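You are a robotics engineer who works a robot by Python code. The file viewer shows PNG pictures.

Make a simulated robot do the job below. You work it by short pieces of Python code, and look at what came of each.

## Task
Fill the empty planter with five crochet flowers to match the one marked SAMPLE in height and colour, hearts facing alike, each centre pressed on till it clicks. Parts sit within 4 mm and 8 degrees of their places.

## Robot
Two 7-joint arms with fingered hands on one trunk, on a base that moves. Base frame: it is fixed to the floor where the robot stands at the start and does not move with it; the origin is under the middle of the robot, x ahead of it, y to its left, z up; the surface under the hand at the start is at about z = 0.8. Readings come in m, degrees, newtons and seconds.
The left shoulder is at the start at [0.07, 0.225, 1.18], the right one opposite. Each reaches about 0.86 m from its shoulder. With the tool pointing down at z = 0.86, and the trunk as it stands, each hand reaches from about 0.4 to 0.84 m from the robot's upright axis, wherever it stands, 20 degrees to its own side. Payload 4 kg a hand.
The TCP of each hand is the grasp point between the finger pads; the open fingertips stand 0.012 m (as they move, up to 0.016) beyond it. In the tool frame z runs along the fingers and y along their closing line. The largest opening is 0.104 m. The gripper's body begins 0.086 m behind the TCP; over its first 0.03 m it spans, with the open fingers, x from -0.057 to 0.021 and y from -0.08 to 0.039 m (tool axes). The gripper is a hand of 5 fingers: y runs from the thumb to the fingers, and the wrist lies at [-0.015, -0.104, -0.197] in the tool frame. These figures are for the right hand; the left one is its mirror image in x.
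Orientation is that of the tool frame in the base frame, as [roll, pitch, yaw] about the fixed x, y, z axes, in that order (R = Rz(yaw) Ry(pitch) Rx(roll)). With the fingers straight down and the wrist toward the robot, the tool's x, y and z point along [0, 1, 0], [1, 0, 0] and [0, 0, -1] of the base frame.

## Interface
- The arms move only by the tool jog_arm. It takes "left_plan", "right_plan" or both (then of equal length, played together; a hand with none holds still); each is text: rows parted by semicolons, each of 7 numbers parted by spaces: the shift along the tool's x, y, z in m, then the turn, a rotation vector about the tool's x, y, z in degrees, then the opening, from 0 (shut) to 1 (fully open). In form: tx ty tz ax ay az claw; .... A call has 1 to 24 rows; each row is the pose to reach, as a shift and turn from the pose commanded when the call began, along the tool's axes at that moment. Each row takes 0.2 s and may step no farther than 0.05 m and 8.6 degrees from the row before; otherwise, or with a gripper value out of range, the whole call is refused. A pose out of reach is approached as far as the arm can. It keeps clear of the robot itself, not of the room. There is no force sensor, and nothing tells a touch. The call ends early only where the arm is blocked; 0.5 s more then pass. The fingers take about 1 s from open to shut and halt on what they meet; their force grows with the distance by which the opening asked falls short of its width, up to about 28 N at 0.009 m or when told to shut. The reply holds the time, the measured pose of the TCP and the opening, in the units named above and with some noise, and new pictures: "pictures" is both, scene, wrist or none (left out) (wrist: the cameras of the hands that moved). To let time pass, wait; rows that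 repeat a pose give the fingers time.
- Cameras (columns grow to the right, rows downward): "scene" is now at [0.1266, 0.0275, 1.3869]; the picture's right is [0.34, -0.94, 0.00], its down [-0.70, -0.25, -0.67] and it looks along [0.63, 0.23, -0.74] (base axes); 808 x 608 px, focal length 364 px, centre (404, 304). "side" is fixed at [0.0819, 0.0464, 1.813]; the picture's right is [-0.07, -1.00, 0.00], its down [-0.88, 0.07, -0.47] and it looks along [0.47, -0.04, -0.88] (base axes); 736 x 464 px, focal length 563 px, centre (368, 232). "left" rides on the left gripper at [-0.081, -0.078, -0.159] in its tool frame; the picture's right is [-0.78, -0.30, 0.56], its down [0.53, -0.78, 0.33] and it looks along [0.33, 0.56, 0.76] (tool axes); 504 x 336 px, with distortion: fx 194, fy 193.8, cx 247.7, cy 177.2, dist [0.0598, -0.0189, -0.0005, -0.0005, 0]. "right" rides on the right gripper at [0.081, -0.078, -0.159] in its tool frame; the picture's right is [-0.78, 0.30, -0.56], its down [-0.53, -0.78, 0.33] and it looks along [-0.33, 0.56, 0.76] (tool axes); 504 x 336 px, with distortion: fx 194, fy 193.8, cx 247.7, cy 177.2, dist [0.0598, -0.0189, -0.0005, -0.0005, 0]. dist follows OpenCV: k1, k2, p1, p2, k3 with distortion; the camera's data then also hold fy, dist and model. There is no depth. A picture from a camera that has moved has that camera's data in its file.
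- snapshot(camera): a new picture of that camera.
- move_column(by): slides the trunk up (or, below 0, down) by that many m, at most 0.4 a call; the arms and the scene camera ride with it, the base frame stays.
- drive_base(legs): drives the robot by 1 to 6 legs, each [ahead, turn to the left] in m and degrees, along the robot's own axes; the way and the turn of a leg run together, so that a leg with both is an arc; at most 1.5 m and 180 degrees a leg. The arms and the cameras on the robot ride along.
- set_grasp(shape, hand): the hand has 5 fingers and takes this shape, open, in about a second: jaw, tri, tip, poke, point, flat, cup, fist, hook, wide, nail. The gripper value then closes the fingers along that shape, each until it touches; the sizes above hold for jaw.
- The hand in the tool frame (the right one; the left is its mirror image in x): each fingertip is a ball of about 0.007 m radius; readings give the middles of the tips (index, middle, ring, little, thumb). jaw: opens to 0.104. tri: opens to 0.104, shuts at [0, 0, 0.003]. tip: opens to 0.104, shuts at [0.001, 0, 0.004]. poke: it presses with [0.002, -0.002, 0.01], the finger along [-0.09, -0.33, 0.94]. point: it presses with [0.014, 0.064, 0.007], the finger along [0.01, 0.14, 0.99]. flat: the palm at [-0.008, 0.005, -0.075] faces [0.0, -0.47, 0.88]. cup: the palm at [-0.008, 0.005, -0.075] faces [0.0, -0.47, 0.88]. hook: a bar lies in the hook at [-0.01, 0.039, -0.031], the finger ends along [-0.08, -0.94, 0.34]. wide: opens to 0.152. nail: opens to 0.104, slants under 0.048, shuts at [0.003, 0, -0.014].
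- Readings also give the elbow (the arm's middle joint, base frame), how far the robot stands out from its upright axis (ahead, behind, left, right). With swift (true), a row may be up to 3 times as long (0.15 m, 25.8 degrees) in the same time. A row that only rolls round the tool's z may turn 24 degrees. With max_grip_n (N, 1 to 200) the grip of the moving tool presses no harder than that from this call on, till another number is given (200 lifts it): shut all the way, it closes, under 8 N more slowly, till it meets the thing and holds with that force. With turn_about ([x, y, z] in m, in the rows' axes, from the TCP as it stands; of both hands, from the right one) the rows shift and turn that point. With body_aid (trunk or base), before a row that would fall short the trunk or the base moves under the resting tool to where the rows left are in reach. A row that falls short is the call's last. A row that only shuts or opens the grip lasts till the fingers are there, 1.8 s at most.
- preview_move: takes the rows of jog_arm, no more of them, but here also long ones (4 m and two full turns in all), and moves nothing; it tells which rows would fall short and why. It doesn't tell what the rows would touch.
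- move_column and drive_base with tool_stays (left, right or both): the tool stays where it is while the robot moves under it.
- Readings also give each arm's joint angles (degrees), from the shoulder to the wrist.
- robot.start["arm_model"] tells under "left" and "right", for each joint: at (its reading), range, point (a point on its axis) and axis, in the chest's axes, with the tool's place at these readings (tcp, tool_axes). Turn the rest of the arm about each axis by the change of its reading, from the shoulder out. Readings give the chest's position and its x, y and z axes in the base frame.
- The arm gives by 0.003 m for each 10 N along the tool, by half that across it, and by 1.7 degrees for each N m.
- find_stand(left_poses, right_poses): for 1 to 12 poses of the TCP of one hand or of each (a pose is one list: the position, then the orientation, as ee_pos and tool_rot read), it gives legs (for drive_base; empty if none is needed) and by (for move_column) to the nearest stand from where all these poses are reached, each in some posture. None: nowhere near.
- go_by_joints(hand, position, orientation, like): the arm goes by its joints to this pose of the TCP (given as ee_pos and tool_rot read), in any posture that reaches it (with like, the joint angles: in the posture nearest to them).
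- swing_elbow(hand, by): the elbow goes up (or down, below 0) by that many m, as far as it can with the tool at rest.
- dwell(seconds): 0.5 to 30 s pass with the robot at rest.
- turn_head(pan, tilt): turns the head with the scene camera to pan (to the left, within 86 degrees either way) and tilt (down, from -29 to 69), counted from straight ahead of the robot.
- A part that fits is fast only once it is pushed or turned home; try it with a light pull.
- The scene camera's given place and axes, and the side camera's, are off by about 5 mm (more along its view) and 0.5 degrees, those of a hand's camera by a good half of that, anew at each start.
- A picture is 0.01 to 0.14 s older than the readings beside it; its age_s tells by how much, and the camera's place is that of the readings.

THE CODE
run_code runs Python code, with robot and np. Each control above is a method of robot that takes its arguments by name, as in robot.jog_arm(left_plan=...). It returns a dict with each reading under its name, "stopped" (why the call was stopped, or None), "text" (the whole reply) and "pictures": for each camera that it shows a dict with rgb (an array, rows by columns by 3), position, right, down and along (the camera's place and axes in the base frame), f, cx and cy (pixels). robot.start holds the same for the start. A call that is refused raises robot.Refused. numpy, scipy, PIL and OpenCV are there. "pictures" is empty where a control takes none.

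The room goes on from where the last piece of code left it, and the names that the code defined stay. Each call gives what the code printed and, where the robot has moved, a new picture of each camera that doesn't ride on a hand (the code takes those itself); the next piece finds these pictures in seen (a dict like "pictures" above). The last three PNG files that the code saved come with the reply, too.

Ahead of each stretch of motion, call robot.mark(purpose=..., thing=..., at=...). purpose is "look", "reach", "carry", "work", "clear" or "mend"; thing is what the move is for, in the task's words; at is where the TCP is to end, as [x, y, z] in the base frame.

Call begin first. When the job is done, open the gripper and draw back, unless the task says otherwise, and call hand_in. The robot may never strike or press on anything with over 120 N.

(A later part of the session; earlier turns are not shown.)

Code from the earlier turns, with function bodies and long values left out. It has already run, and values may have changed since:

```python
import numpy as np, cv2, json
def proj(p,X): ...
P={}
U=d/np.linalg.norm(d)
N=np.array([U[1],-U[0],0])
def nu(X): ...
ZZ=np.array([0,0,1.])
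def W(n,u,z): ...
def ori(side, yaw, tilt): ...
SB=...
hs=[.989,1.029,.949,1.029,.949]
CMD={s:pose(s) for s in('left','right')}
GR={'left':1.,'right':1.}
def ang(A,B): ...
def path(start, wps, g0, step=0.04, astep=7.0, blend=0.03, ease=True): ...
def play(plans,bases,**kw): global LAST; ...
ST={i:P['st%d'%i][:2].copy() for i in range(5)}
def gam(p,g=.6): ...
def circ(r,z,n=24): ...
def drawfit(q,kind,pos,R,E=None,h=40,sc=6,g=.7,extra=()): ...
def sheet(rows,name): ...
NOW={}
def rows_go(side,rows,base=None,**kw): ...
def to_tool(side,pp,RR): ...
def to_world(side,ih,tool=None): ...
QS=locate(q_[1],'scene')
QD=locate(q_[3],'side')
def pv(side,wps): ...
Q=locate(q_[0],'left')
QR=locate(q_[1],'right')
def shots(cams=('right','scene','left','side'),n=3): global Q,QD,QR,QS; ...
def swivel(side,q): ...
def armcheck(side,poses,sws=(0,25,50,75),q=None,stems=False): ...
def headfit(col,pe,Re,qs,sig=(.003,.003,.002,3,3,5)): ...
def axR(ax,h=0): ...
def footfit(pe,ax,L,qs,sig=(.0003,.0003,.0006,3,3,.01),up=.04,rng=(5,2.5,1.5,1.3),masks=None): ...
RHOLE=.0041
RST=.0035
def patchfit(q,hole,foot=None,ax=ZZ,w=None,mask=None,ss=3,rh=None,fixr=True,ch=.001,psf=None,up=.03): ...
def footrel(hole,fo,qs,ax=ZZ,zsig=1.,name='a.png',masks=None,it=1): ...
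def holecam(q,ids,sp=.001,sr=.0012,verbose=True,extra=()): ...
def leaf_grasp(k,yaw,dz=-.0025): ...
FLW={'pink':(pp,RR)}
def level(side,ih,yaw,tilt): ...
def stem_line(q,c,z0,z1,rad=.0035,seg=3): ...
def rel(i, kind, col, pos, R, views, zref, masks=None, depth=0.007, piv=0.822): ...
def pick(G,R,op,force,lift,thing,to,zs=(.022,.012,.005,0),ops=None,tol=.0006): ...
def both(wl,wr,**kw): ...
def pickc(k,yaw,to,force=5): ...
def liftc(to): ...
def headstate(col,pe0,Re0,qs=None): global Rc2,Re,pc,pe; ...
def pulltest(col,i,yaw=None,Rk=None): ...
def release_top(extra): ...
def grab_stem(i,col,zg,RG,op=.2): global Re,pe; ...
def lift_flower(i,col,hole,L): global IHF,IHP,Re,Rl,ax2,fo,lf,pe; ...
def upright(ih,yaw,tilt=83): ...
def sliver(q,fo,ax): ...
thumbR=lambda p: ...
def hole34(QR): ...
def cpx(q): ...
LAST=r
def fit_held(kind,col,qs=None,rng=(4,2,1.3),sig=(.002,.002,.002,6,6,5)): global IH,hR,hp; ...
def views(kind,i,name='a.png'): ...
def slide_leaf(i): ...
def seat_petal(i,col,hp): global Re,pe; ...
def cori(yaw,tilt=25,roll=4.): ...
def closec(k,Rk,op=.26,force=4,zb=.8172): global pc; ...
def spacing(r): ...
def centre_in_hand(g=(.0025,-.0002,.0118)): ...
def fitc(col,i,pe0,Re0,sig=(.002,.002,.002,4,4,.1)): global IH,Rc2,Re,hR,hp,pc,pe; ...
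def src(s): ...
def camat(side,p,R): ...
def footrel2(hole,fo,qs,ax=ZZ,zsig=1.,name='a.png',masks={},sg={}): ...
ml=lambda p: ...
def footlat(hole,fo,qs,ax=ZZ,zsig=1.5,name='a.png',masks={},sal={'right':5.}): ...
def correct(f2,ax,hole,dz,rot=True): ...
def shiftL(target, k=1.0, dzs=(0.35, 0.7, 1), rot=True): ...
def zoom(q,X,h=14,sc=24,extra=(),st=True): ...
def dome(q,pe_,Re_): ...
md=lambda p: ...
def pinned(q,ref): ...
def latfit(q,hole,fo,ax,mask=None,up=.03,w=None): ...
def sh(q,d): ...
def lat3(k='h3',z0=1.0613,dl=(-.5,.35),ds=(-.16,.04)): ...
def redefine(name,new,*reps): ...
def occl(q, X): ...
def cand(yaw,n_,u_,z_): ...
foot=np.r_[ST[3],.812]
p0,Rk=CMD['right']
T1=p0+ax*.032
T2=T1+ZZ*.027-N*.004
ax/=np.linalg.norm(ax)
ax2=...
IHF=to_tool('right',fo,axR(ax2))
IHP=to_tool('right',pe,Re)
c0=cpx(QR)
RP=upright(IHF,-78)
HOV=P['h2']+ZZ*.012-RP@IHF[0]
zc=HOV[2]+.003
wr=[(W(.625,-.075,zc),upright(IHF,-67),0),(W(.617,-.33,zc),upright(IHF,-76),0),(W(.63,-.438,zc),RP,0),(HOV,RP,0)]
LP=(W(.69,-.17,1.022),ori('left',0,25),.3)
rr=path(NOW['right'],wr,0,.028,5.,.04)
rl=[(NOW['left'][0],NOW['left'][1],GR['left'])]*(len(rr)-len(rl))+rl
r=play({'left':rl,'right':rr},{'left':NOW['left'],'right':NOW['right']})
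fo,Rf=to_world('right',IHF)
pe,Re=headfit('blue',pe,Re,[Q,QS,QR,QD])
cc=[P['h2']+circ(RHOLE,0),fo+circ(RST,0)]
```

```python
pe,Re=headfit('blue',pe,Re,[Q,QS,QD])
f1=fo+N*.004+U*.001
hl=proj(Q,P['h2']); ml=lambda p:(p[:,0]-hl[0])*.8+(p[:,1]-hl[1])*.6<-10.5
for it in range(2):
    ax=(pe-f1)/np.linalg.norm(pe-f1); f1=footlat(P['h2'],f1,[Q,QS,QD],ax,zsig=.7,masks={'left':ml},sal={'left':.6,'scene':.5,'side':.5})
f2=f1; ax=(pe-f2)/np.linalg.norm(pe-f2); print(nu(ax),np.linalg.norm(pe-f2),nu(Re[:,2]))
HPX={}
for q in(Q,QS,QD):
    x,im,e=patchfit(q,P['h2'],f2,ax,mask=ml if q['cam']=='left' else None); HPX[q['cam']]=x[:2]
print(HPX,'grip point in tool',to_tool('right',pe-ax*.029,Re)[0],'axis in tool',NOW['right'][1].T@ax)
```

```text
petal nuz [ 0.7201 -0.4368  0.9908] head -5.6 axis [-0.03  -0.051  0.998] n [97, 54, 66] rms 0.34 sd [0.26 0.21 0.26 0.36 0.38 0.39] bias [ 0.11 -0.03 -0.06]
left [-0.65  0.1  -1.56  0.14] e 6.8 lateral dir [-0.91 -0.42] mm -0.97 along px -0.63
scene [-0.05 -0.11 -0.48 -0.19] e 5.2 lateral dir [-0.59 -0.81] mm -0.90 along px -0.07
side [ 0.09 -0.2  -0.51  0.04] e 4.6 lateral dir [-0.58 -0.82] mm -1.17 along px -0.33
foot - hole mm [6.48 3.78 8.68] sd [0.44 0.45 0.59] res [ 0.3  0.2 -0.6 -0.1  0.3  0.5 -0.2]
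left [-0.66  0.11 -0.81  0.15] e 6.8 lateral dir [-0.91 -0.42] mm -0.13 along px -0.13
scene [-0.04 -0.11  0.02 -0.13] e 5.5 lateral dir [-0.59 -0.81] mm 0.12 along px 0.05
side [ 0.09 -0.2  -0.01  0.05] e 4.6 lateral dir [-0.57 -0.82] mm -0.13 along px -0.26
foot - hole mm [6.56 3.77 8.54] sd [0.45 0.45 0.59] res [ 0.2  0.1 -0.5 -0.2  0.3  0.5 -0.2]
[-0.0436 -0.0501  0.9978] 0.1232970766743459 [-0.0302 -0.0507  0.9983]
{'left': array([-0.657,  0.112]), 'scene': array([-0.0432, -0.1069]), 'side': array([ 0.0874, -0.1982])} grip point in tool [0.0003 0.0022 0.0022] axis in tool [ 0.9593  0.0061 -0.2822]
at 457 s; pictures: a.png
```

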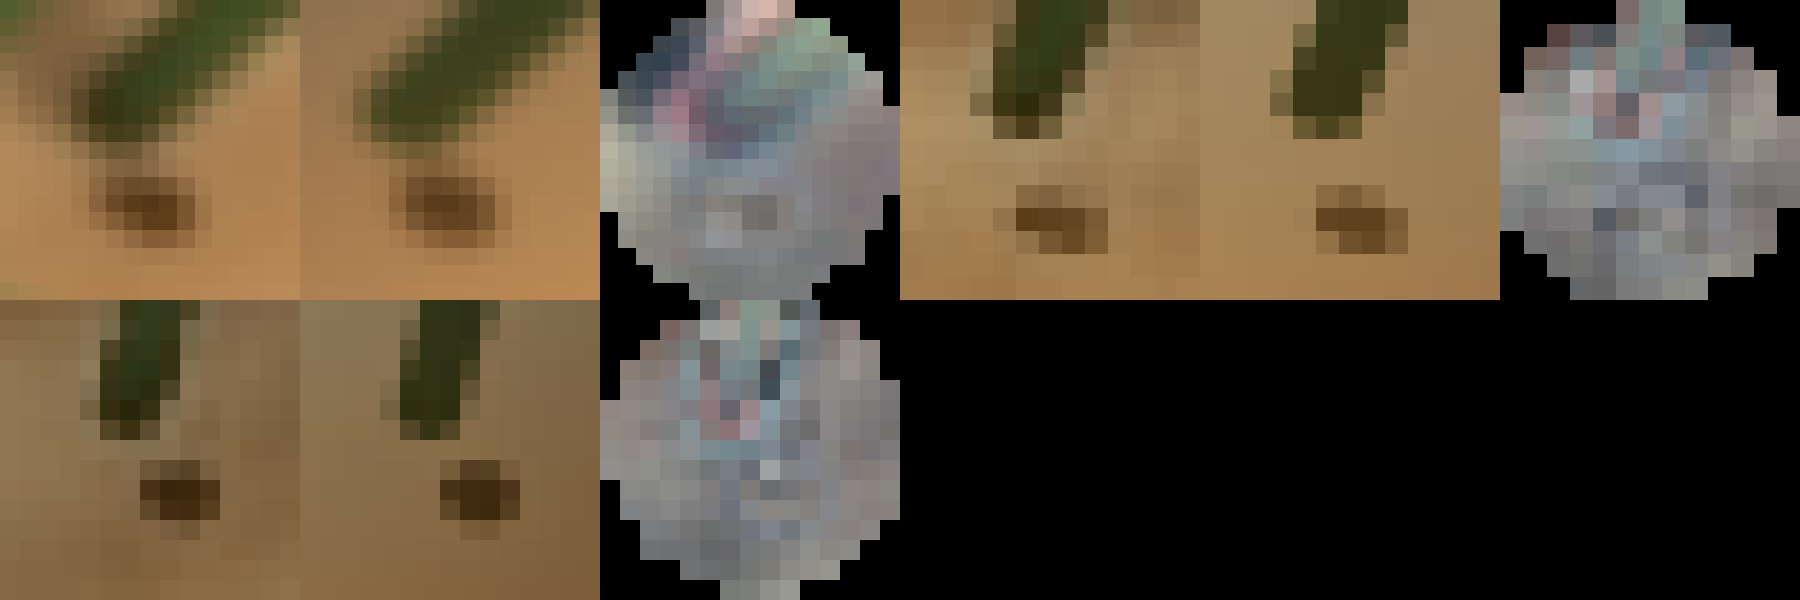

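```python
IHF=to_tool('right',f2,axR(ax)); IHP=to_tool('right',pe,Re); c0=cpx(QR)
p0,R0=CMD['right']; p1,R1=correct(f2,ax,P['h2'],-.0035); print(nu(p1-p0)*1000,ang(R0,R1))
r=rows_go('right',path((p0,R0),[(p1,R1,0)],0,.003,1.3,ease=False),base=CMD['right'])
def meas2(pe_guess=None):
    global pe,Re,f2,ax
    shots(n=10); print(LAST['right_fingertips'],'centre px',cpx(QR)-c0)
    fo,Rf=to_world('right',IHF); pe,Re=to_world('right',IHP); print('by reading',nu(fo-P['h2'])*1000)
    pe,Re=headfit('blue',pe,Re,[Q,QS,QD]); fz=pe[2]-.1227-P['h2'][2]; print('petal-hole',nu(pe-P['h2'])*1000,'foot z %.1f'%(fz*1000))
    fo=P['h2']+ZZ*max(fz,0); ax=(pe-fo)/np.linalg.norm(pe-fo); A_=[];b=[];ims=[]
    for q in(Q,QS,QD):
        g,m,im=latfit(sh(q,HPX[q['cam']]),P['h2'],fo,ax,mask=ml if q['cam']=='left' else None); A_.append(g); b.append(m); ims.append(im)
    d=np.linalg.lstsq(np.array(A_),np.array(b),rcond=None)[0]; print('pinned lateral',d.round(2))
    f2=footlat(P['h2'],fo+(d[0]*N+d[1]*U)/1000,[Q,QS,QD],ax,zsig=.5,masks={'left':ml},sal={'left':1.,'scene':.7,'side':.7},name='b.png')
    sheet([ims[:2],[ims[2],drawfit(QR,None,P['h2'],None,h=15,sc=10)]],'a.png')
meas2()
```

```text
[-2.4396  0.9613 -3.2618] 3.8039581723925933
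right nuz [ 0.7157 -0.4333  0.9592] yaw -78.1  err vs cmd mm [ 1.3  0.8 -2.8] deg 0.14 gap 0.0024 q [21.1, 40.2, -17.8, 93.3, -16.7, -48.3, 141.0] elbow [ 0.2095 -0.4404  0.9537] t 458.5 rows 3
no landmarks
right true [ 0.7157 -0.4333  0.9592] minus cmd [ 1.3  0.8 -2.8] deg 0.14 d [0. 0. 0.]
left true [ 0.6918 -0.1709  1.0202] minus cmd [ 1.8 -0.9 -1.8] deg 0.36 d [ 0.3  0.6 -0.1]
[[0.01, 0.0063, 0.0044], [-0.0093, 0.0077, 0.0034], [-0.0247, -0.0059, -0.0614], [-0.0373, -0.0067, -0.066], [-0.0007, -0.0122, 0.0025]] centre px [1.2999 0.9591]
by reading [-0.8515 -0.9572  5.3548]
petal nuz [ 0.7163 -0.4332  0.9869] head -5.2 axis [-0.042  0.016  0.999] n [92, 55, 69] rms 0.31 sd [0.25 0.2  0.26 0.4  0.42 0.33] bias [ 0.11 -0.03 -0.03]
petal-hole [ -2.6675   1.1877 127.6923] foot z 5.0
left [-0.02 -0.04 -1.37 -1.79] e 6.8 dir [-0.93 -0.38] mm -3.30
scene [-0.02 -0.01 -0.09 -1.15] e 6.6 dir [-0.6 -0.8] mm -0.99
side [-0.02  0.08 -0.33 -1.01] e 4.6 dir [-0.59 -0.81] mm -1.06
pinned lateral [ 4.34 -1.92]
left [-0.73 -0.04 -1.16  0.82] e 8.1 lateral dir [-0.91 -0.41] mm 0.39 along px -0.93
scene [-0.14 -0.17 -0.08  0.1 ] e 6.4 lateral dir [-0.59 -0.8 ] mm 0.31 along px -0.23
side [ 0.02 -0.04 -0.09  0.57] e 4.1 lateral dir [-0.58 -0.81] mm -0.03 along px -0.61
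foot - hole mm [ 3.66 -1.54  4.88] sd [0.46 0.48 0.47] res [ 0.3  0.7 -0.7 -0.   0.4  0.4 -0.2]
at 458 s; pictures: scene, side, b.png, a.png
```

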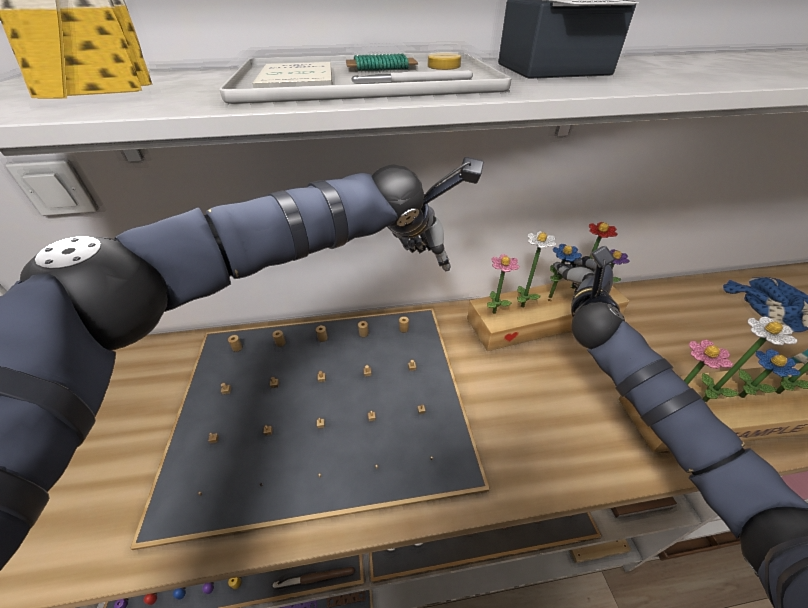

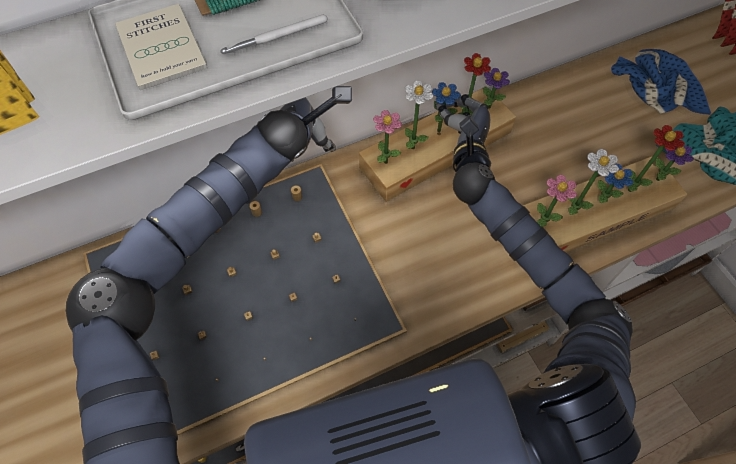

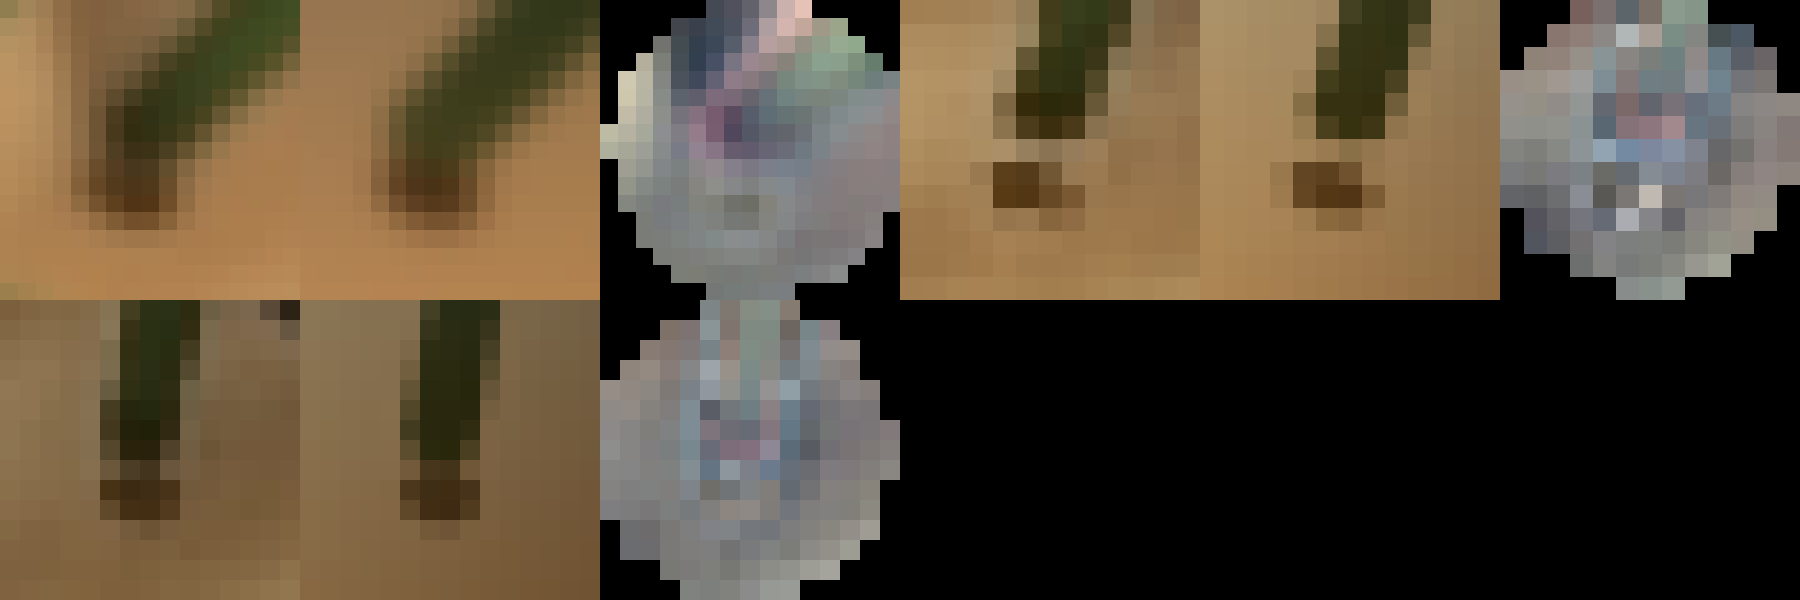

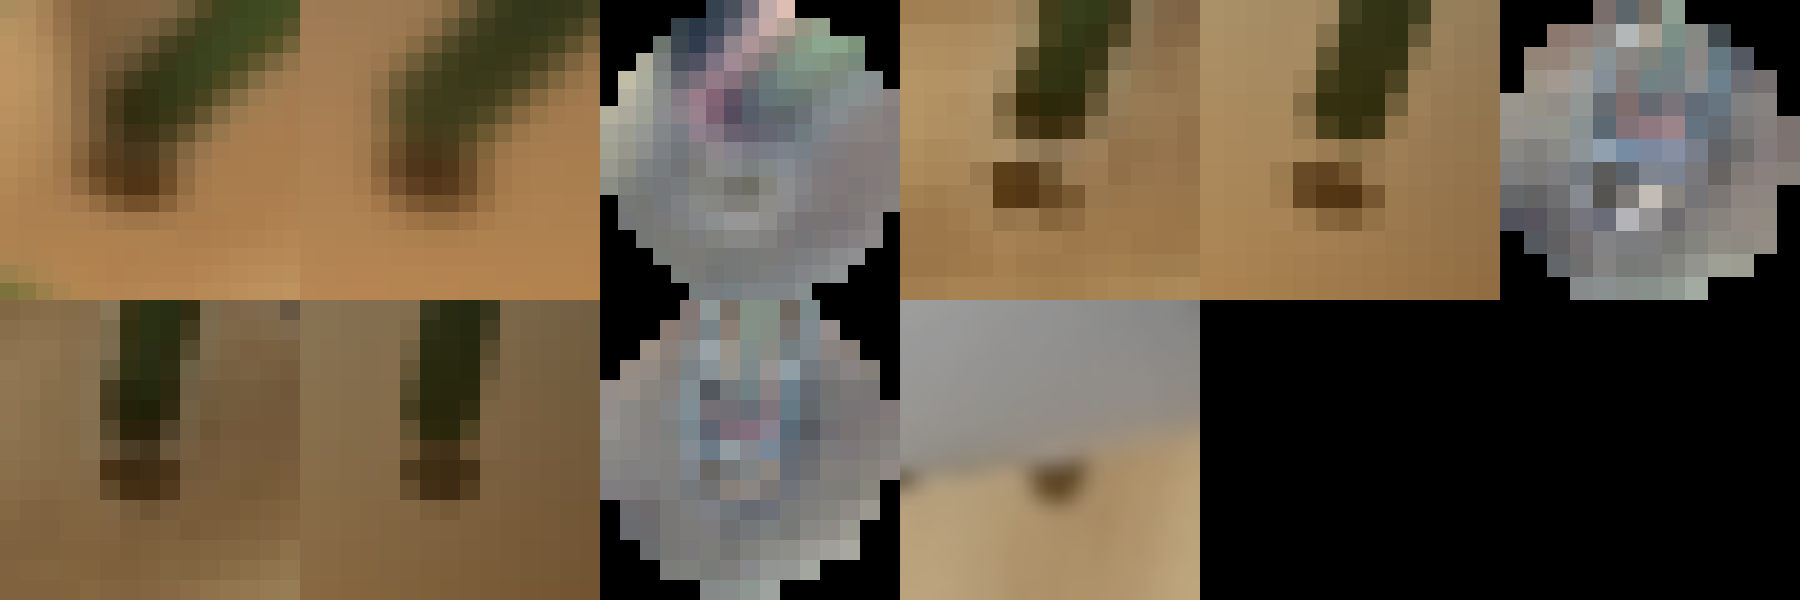

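```python
f2=P['h2']+N*.0037-U*.0015+ZZ*.005; ax=(pe-f2)/np.linalg.norm(pe-f2)
IHF=to_tool('right',f2,axR(ax)); IHP=to_tool('right',pe,Re); c0=cpx(QR)
p0,R0=CMD['right']; p1,R1=correct(f2,ax,P['h2'],-.002); print(nu(p1-p0)*1000,ang(R0,R1))
r=rows_go('right',path((p0,R0),[(p1,R1,0)],0,.003,1.7,ease=False),base=CMD['right'])
meas2()
```

```text
[ 1.2281 -0.5802 -1.7352] 3.222501831414153
right nuz [ 0.717  -0.4341  0.9568] yaw -78.0  err vs cmd mm [ 1.3  0.6 -3.5] deg 0.38 gap 0.0019 q [22.5, 41.4, -18.5, 93.5, -11.1, -50.5, 137.9] elbow [ 0.2114 -0.4466  0.9631] t 459.2 rows 2
no landmarks
right true [ 0.717  -0.4341  0.9568] minus cmd [ 1.3  0.6 -3.5] deg 0.38 d [0. 0. 0.]
left true [ 0.6918 -0.1707  1.02  ] minus cmd [ 1.8 -0.7 -2. ] deg 0.37 d [ 0.2  0.6 -0.1]
[[0.01, 0.0063, 0.0044], [-0.0093, 0.0077, 0.0034], [-0.0247, -0.0059, -0.0614], [-0.0373, -0.0067, -0.066], [0.0, -0.0109, 0.0022]] centre px [ 0.1414 -0.7519]
by reading [0.0003 0.2179 2.3694]
petal nuz [ 0.7189 -0.4358  0.9853] head -5.6 axis [ 0.007 -0.028  1.   ] n [74, 55, 62] rms 0.29 sd [0.28 0.21 0.29 0.41 0.44 0.39] bias [ 0.04 -0.05 -0.09]
petal-hole [ -0.0971  -1.4152 126.0558] foot z 3.4
left [ 0.01 -0.39  0.24 -0.72] e 10.2 dir [-0.92 -0.39] mm -0.47
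scene [-0.01 -0.01 -0.56  0.63] e 6.4 dir [-0.6 -0.8] mm -0.65
side [ 0.    0.   -0.49  1.42] e 5.8 dir [-0.59 -0.81] mm -0.49
pinned lateral [0.32 0.47]
left [ 0.4  -1.26 -1.98  1.91] e 9.8 lateral dir [-0.92 -0.4 ] mm 0.63 along px -3.94
scene [-0.03 -0.1  -0.56  1.2 ] e 6.4 lateral dir [-0.59 -0.8 ] mm -0.13 along px -1.40
side [-0.06 -0.31 -0.14  1.29] e 5.9 lateral dir [-0.58 -0.81] mm 0.41 along px -1.59
foot - hole mm [-1.26  1.72  2.83] sd [0.45 0.47 0.47] res [ 1.1  3.   0.2  0.9 -1.6  1.  -1.1]
at 459 s; pictures: scene, side, b.png, a.png
```

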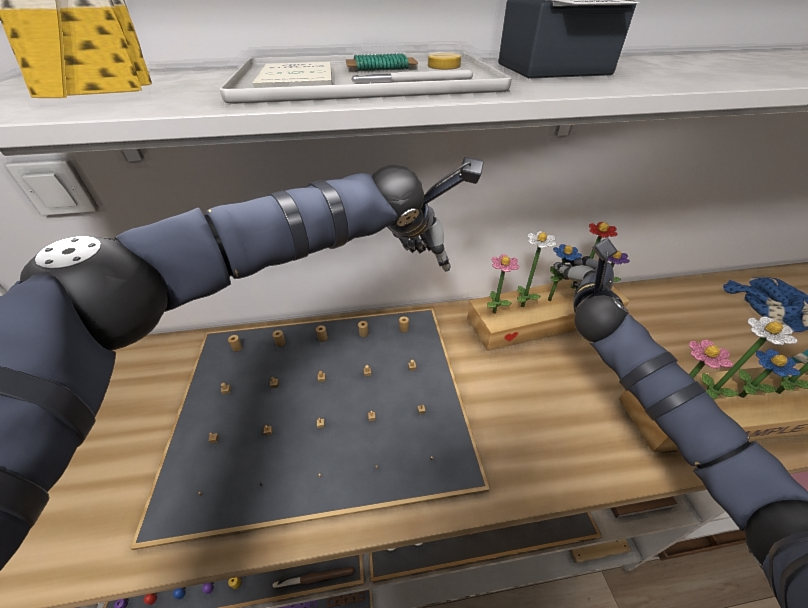

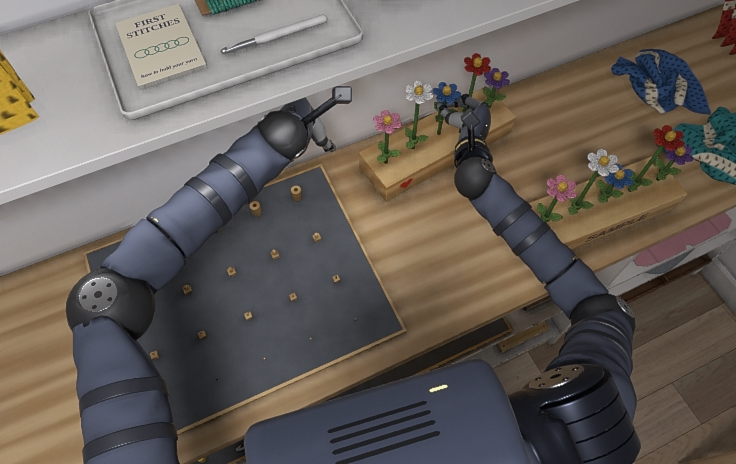

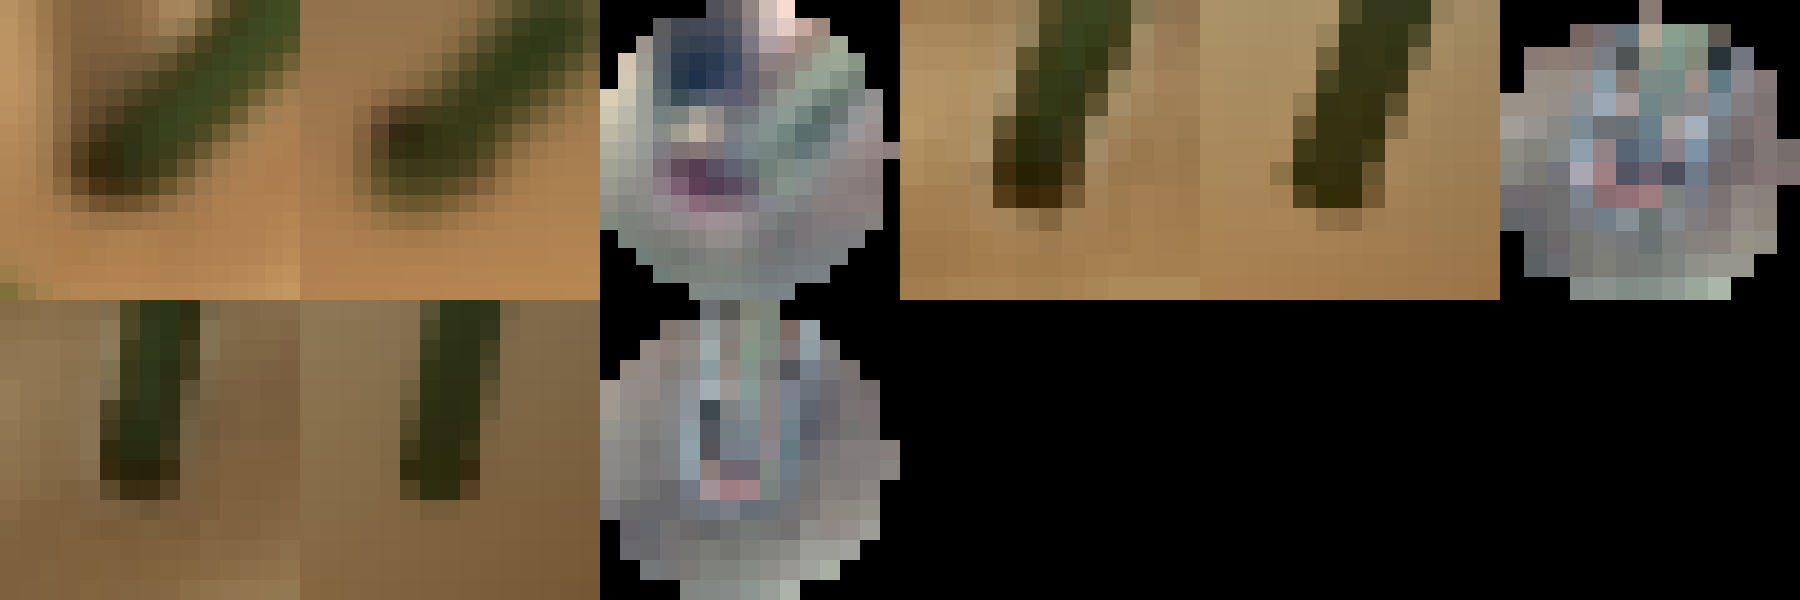

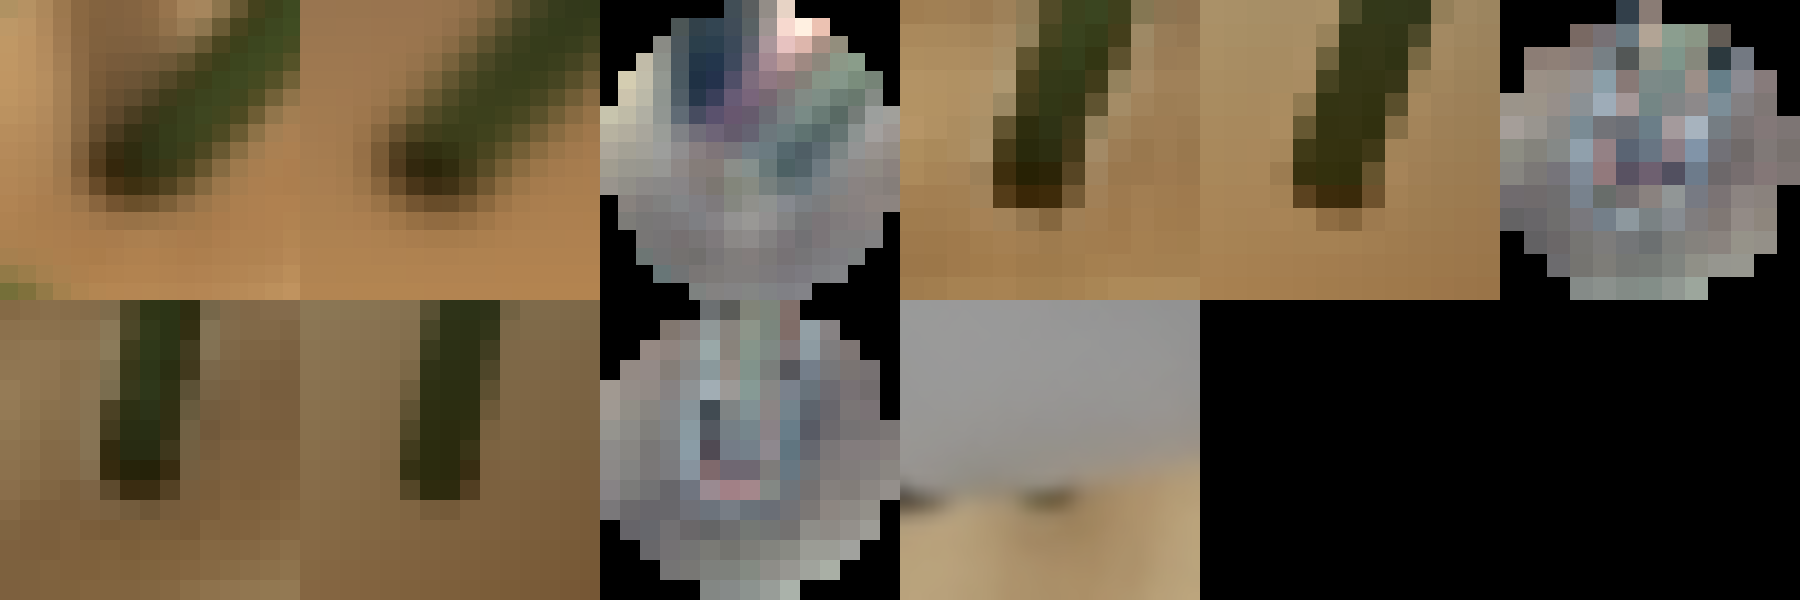

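```python
def greenlat(q,fo,ax,z0=.006,z1=.024):
    # sideways offset of the stem from the line fo+ax*t, from the centroid of greenness
    I=q['rgb'].astype(np.float32); g=I[...,1]/(I[...,0]+I[...,1]+1)
    d=fo-q['position']; d[2]=0; d/=np.linalg.norm(d); rt=np.cross(d,ZZ); xs=np.arange(-.009,.00901,.0001); out=[]
    for za in np.arange(z0,z1,.006):
        zs=np.arange(za,za+.006,.0005); Xg=fo+zs[:,None,None]*ax+xs[None,:,None]*rt; uv=proj(q,Xg.reshape(-1,3)).reshape(len(zs),len(xs),2).astype(np.float32)
        pr=cv2.remap(I,uv[...,0],uv[...,1],cv2.INTER_CUBIC).mean(0); gg=pr[:,1]-.78*pr[:,0]; gr=pr[:,1]/(pr[:,0]+pr[:,1]); o=[]
        for s_ in(gg,gr):
            bg=np.interp(xs,[xs[7],xs[-8]],[s_[:15].mean(),s_[-15:].mean()]); w=s_-bg; w=np.clip(w-.35*w.max(),0,.3*w.max()); o.append((w*xs).sum()/w.sum()*1000)
        out.append(o)
    out=np.array(out); print(q['cam'],'dir',nu(rt)[:2].round(2),out.T.round(2).tolist()); return nu(rt)[:2],out.mean()
fo=P['h2']+ZZ*.0034; ax=(pe-fo)/np.linalg.norm(pe-fo); rs=[greenlat(sh(q,HPX[q['cam']]),fo,ax) for q in(Q,QS,QD)]
print(np.linalg.lstsq(np.array([a[0] for a in rs]),np.array([a[1] for a in rs])/.88,rcond=None)[0])
for k,c in(('h1','white'),('h0','pink')):
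    axx=FLW[c][0]-(P[k]-ZZ*.017); axx/=np.linalg.norm(axx); print(c); [greenlat(sh(q,HPX[q['cam']]),P[k],axx,.002,.012) for q in(Q,QS,QD)]
```

```text
left dir [-0.92 -0.4 ] [[0.71, 0.67, 0.75, 0.91], [0.35, 0.46, 0.56, 0.57]]
scene dir [-0.59 -0.8 ] [[0.0, -0.96, -0.54, -0.38], [-0.61, -0.54, -0.6, -0.48]]
side dir [-0.58 -0.81] [[-0.47, -1.69, -0.48, -0.9], [-0.53, -0.6, -0.69, -0.76]]
[-1.6901  2.1275]
white
left dir [-0.88 -0.47] [[2.47, 2.96], [2.96, 3.39]]
scene dir [-0.53 -0.85] [[0.73, -2.14], [0.05, -0.59]]
side dir [-0.52 -0.85] [[-1.45, -0.66], [-1.17, -0.66]]
pink
left dir [-0.8 -0.6] [[0.13, -0.2], [0.31, -0.27]]
scene dir [-0.46 -0.89] [[0.61, 0.11], [-0.13, -0.7]]
side dir [-0.46 -0.89] [[-2.99, -2.33], [-0.88, -0.9]]
at 459 s; pictures: none, as the robot has not moved
```

```python
f2=P['h2']-N*.0007+U*.0012+ZZ*.0034; ax=(pe-f2)/np.linalg.norm(pe-f2)
IHF=to_tool('right',f2,axR(ax)); IHP=to_tool('right',pe,Re); c0=cpx(QR); pe1=pe.copy()
p0,R0=CMD['right']; d=N*.0007-U*.0012
r=rows_go('right',[(p0-ZZ*z+d,R0,0) for z in(.0005,.0025,.0047,.007)],base=CMD['right'])
meas2(); print(nu(pe-pe1)*1000)
```

```text
right nuz [ 0.7184 -0.4352  0.951 ] yaw -78.0  err vs cmd mm [ 2.   0.7 -2.3] deg 0.39 gap 0.0019 q [22.3, 41.0, -18.4, 92.5, -11.8, -49.5, 138.3] elbow [ 0.2083 -0.4448  0.9594] t 460.5 rows 4
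no landmarks
right true [ 0.7184 -0.4352  0.951 ] minus cmd [ 2.   0.7 -2.3] deg 0.39 d [0. 0. 0.]
left true [ 0.6917 -0.1709  1.0201] minus cmd [ 1.7 -0.9 -1.9] deg 0.37 d [ 0.3  0.6 -0.1]
[[0.01, 0.0063, 0.0044], [-0.0093, 0.0077, 0.0034], [-0.0247, -0.0059, -0.0614], [-0.0373, -0.0067, -0.066], [0.0, -0.0109, 0.0022]] centre px [-0.0044  0.0005]
by reading [ 0.7079  0.084  -2.3918]
petal nuz [ 0.7201 -0.4373  0.979 ] head -5.9 axis [ 0.012 -0.025  1.   ] n [77, 55, 66] rms 0.30 sd [0.28 0.21 0.29 0.41 0.45 0.37] bias [ 0.07 -0.04 -0.07]
petal-hole [  1.1719  -2.9349 119.697 ] foot z -3.0
left [-0.07 -0.33  0.8  -2.41] e 8.0 dir [-0.92 -0.4 ] mm -1.59
scene [-0.01 -0.01  0.11 -0.45] e 6.3 dir [-0.6 -0.8] mm -0.11
side [-0.02  0.   -0.19  0.78] e 5.5 dir [-0.6 -0.8] mm -0.08
pinned lateral [ 2.49 -1.74]
left [-0.68 -0.54 -1.57  1.77] e 10.3 lateral dir [-0.92 -0.4 ] mm 1.37 along px -2.30
scene [-0.05 -0.15 -0.1   0.04] e 6.2 lateral dir [-0.59 -0.8 ] mm 0.04 along px -0.20
side [ 0.   -0.08 -0.21  1.32] e 5.3 lateral dir [-0.58 -0.81] mm 0.04 along px -1.42
foot - hole mm [ 0.19 -0.05 -0.07] sd [0.46 0.48 0.47] res [ 0.2  1.3 -0.1 -0.9 -0.2  0.5 -0.1]
[ 1.2689 -1.5197 -6.3589]
at 460 s; pictures: scene, side, b.png, a.png
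```

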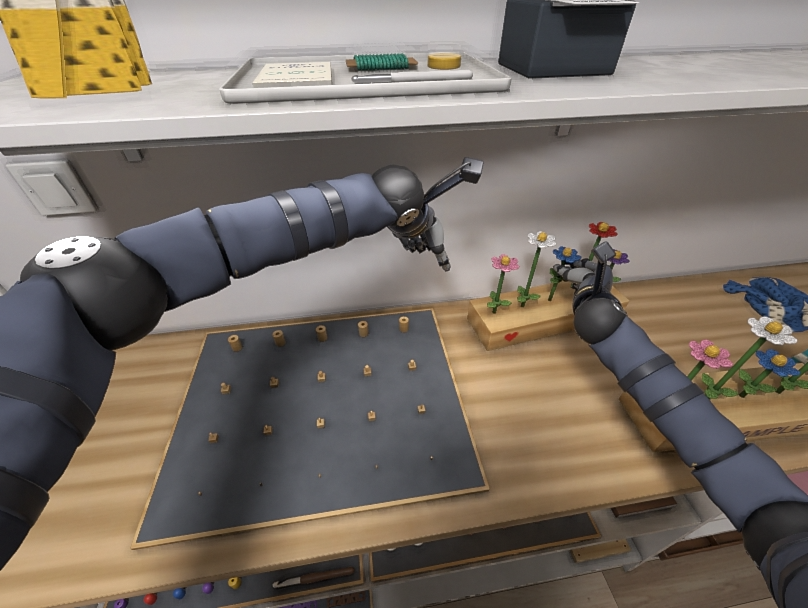

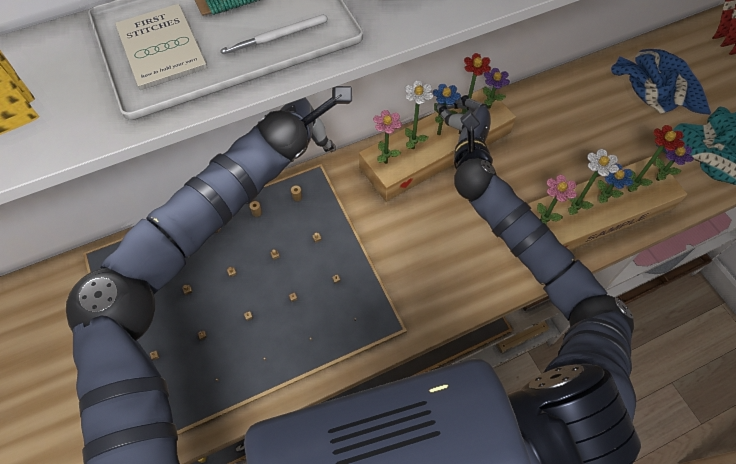

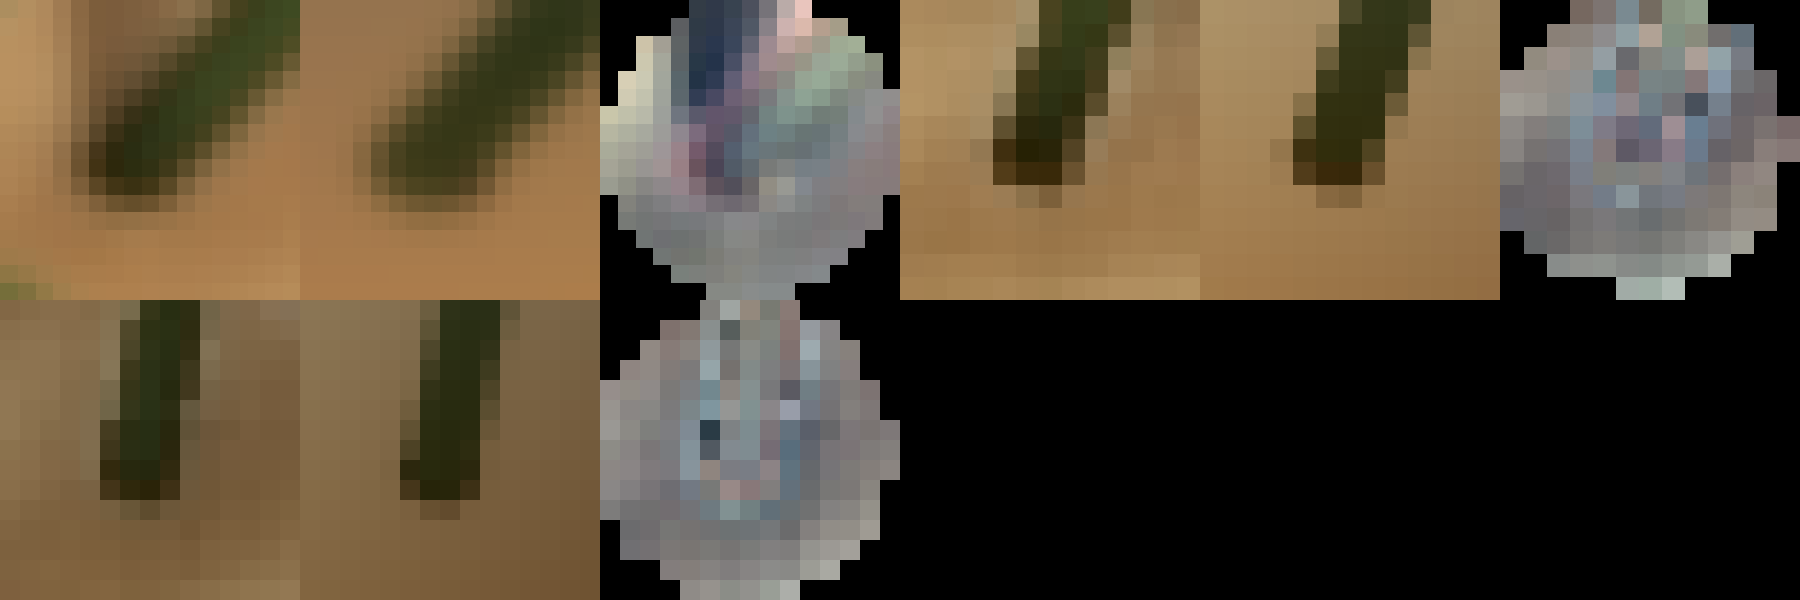

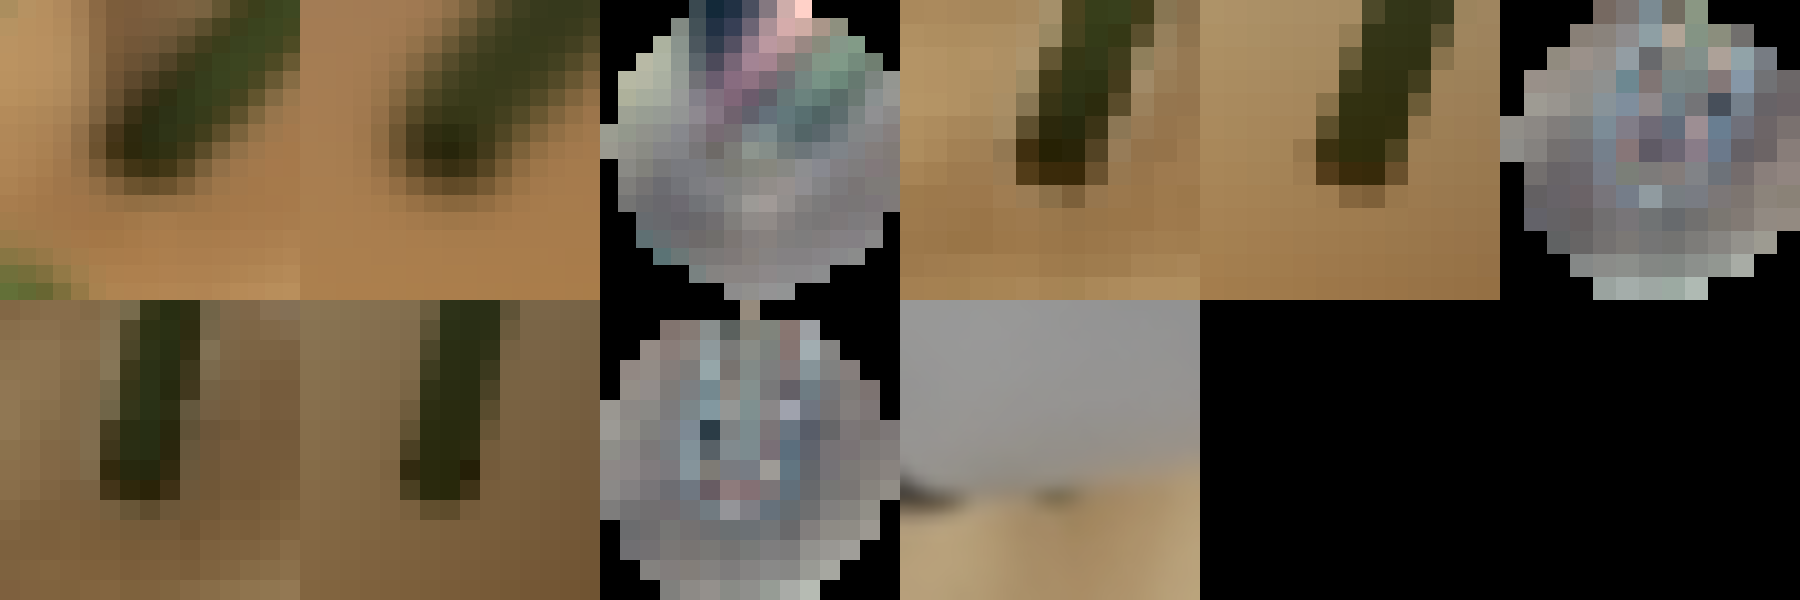

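```python
pe1=pe.copy(); p0,R0=CMD['right']; d=-N*.0008+U*.0016
r=rows_go('right',[(p0+d*min(1,k*1.6)-ZZ*.0345*k,R0,0) for k in(.12,.35,.6,.82,.94,1)],base=CMD['right'])
shots(n=4); print(r['right_fingertips'],'centre px shift',cpx(QR)-c0)
pe,Re=headfit('blue',pe-ZZ*.0325,Re,[Q,QS,QD]); print(nu(pe-pe1)*1000,nu(pe-P['h2'])*1000)
sheet([[cv2.resize(gam(QR,.7)['rgb'][110:320,130:360],None,fx=3,fy=3,interpolation=cv2.INTER_CUBIC),drawfit(QD,None,P['h2']+ZZ*.06,None,h=45,sc=7)]],'a.png')
```

```text
right nuz [ 0.7164 -0.4334  0.9159] yaw -78.0  err vs cmd mm [ 0.8  0.9 -2.9] deg 0.27 gap 0.0018 q [20.1, 38.6, -18.5, 89.1, -16.9, -45.7, 141.6] elbow [ 0.2044 -0.4326  0.943 ] t 462.2 rows 6
no landmarks
right true [ 0.7164 -0.4334  0.9159] minus cmd [ 0.8  0.9 -2.9] deg 0.27 d [0. 0. 0.]
left true [ 0.6907 -0.1704  1.0214] minus cmd [ 0.7 -0.4 -0.6] deg 0.24 d [0.9 0.6 0.1]
[[0.01, 0.0063, 0.0044], [-0.0093, 0.0077, 0.0034], [-0.0247, -0.0059, -0.0614], [-0.0373, -0.0067, -0.066], [0.0, -0.0109, 0.0022]] centre px shift [-1.0568  0.1556]
petal nuz [ 0.7163 -0.433   0.9482] head -5.2 axis [-0.021 -0.     1.   ] n [73, 56, 66] rms 0.22 sd [0.3  0.2  0.31 0.43 0.54 0.39] bias [-0.06 -0.05 -0.1 ]
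[ -3.8609   4.2433 -30.7899] [-2.6891  1.3084 88.9071]
at 462 s; pictures: scene, side, a.png
```

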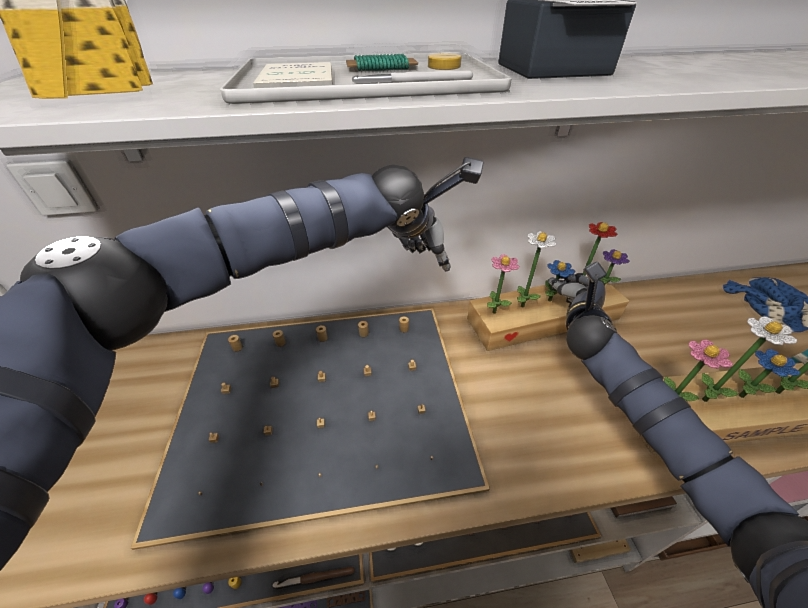

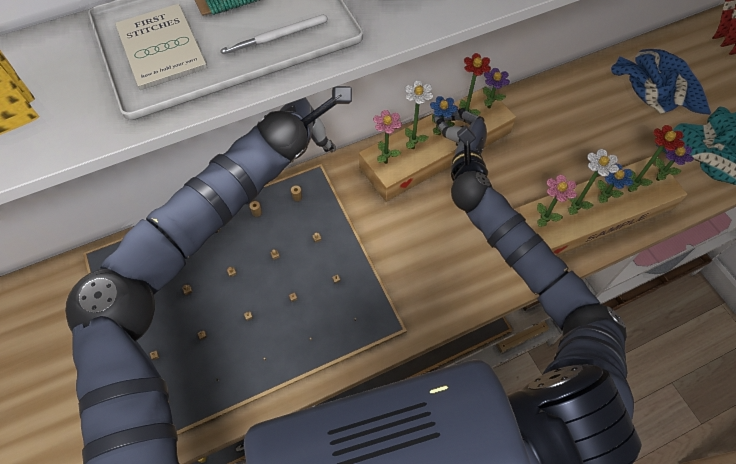

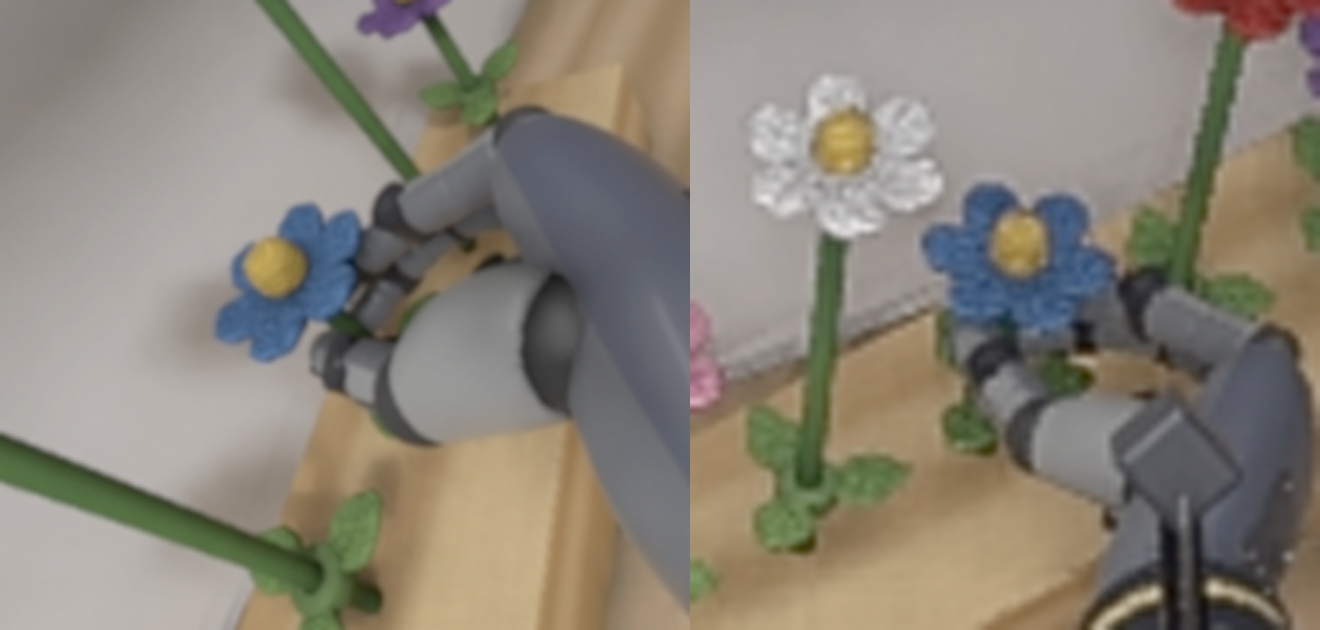

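```python
for k in ['h0','h1','h2','h3','h4']: print(k, nu(P[k]))
p0,R0=CMD['right']
print(nu(p0), 'z axis', nu(R0[:,2]), 'y', nu(R0[:,1]), 'x', nu(R0[:,0]))
back=-R0[:,2].copy(); back[2]=0; back/=np.linalg.norm(back)
print(nu(back))
print([nu(s) for s in SB], hs)
print(LAST['right_joint angles'], LAST['left_joint angles'], nu(np.array(LAST['right_elbow'])))
print(nu(np.array(LAST['right_fingertips'])[0]) if LAST.get('right_fingertips') is not None else None, LAST['right_fingertips'])
wps=[(p0+back*.05,R0,.2),(p0+back*.085+ZZ*.012,R0,.3),(W(.60,-.41,.975),ori('right',-66,60),1.0)]
print(pv('right',wps))
armcheck('right',[(w[0],w[1]) for w in wps])
from PIL import Image
Image.fromarray(robot.snapshot(camera='scene')['pictures']['scene']['rgb']).save('s.png')
Image.fromarray(robot.snapshot(camera='right')['pictures']['right']['rgb']).resize((1008,672)).save('r.png')
Image.fromarray(robot.snapshot(camera='side')['pictures']['side']['rgb']).save('d.png')
```

```text
h0 [ 0.7002 -0.2995  0.8593]
h1 [ 0.7096 -0.367   0.8592]
h2 [ 0.719  -0.4344  0.8593]
h3 [ 0.7282 -0.5016  0.8593]
h4 [ 0.7381 -0.5691  0.8592]
[ 0.7156 -0.4343  0.9188] z axis [ 0.9234  0.2011 -0.327 ] y [ 0.2056 -0.9784 -0.0211] x [0.3242 0.0478 0.9448]
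[-0.9771 -0.2128  0.    ]
[array([ 0.4391, -0.5116,  0.859 ]), array([ 0.4373, -0.5808,  0.859 ]), array([ 0.4347, -0.6487,  0.859 ]), array([ 0.4319, -0.7169,  0.859 ]), array([ 0.4299, -0.785 ,  0.859 ])] [0.989, 1.029, 0.949, 1.029, 0.949]
[20.1, 38.6, -18.5, 89.1, -16.9, -45.7, 141.6] [92.9, -0.6, -93.1, 62.4, 65.3, -54.0, 81.9] [ 0.2044 -0.4326  0.943 ]
[0.0116 0.0024 0.0044] [[0.01, 0.0063, 0.0044], [-0.0093, 0.0077, 0.0034], [-0.0247, -0.0059, -0.0614], [-0.0373, -0.0067, -0.066], [0.0, -0.0109, 0.0022]]
every row is in reach
[ 0.6667 -0.4449  0.9188] sw0 q2 5 q7 84 bench 0.062 sample 0.050 | sw25 q2 23 q7 114 bench 0.070 sample 0.050 | sw50 q2 41 q7 141 bench 0.084 sample 0.042 | sw75 q2 58 q7 166 bench 0.091 sample 0.030
[ 0.6325 -0.4524  0.9308] sw0 q2 4 q7 80 bench 0.072 sample 0.042 | sw25 q2 23 q7 110 bench 0.090 sample 0.042 | sw50 q2 42 q7 138 bench 0.098 sample 0.042 | sw75 q2 61 q7 164 bench 0.103 sample 0.037
[ 0.6   -0.41   0.975] sw0 q2 6 q7 62 bench 0.095 sample 0.070 | sw25 q2 25 q7 86 bench 0.128 sample 0.070 | sw50 q2 46 q7 111 bench 0.169 sample 0.070 | sw75 q2 67 q7 138 bench 0.181 sample 0.070
at 462 s; pictures: scene, side, s.png, r.png, d.png
```

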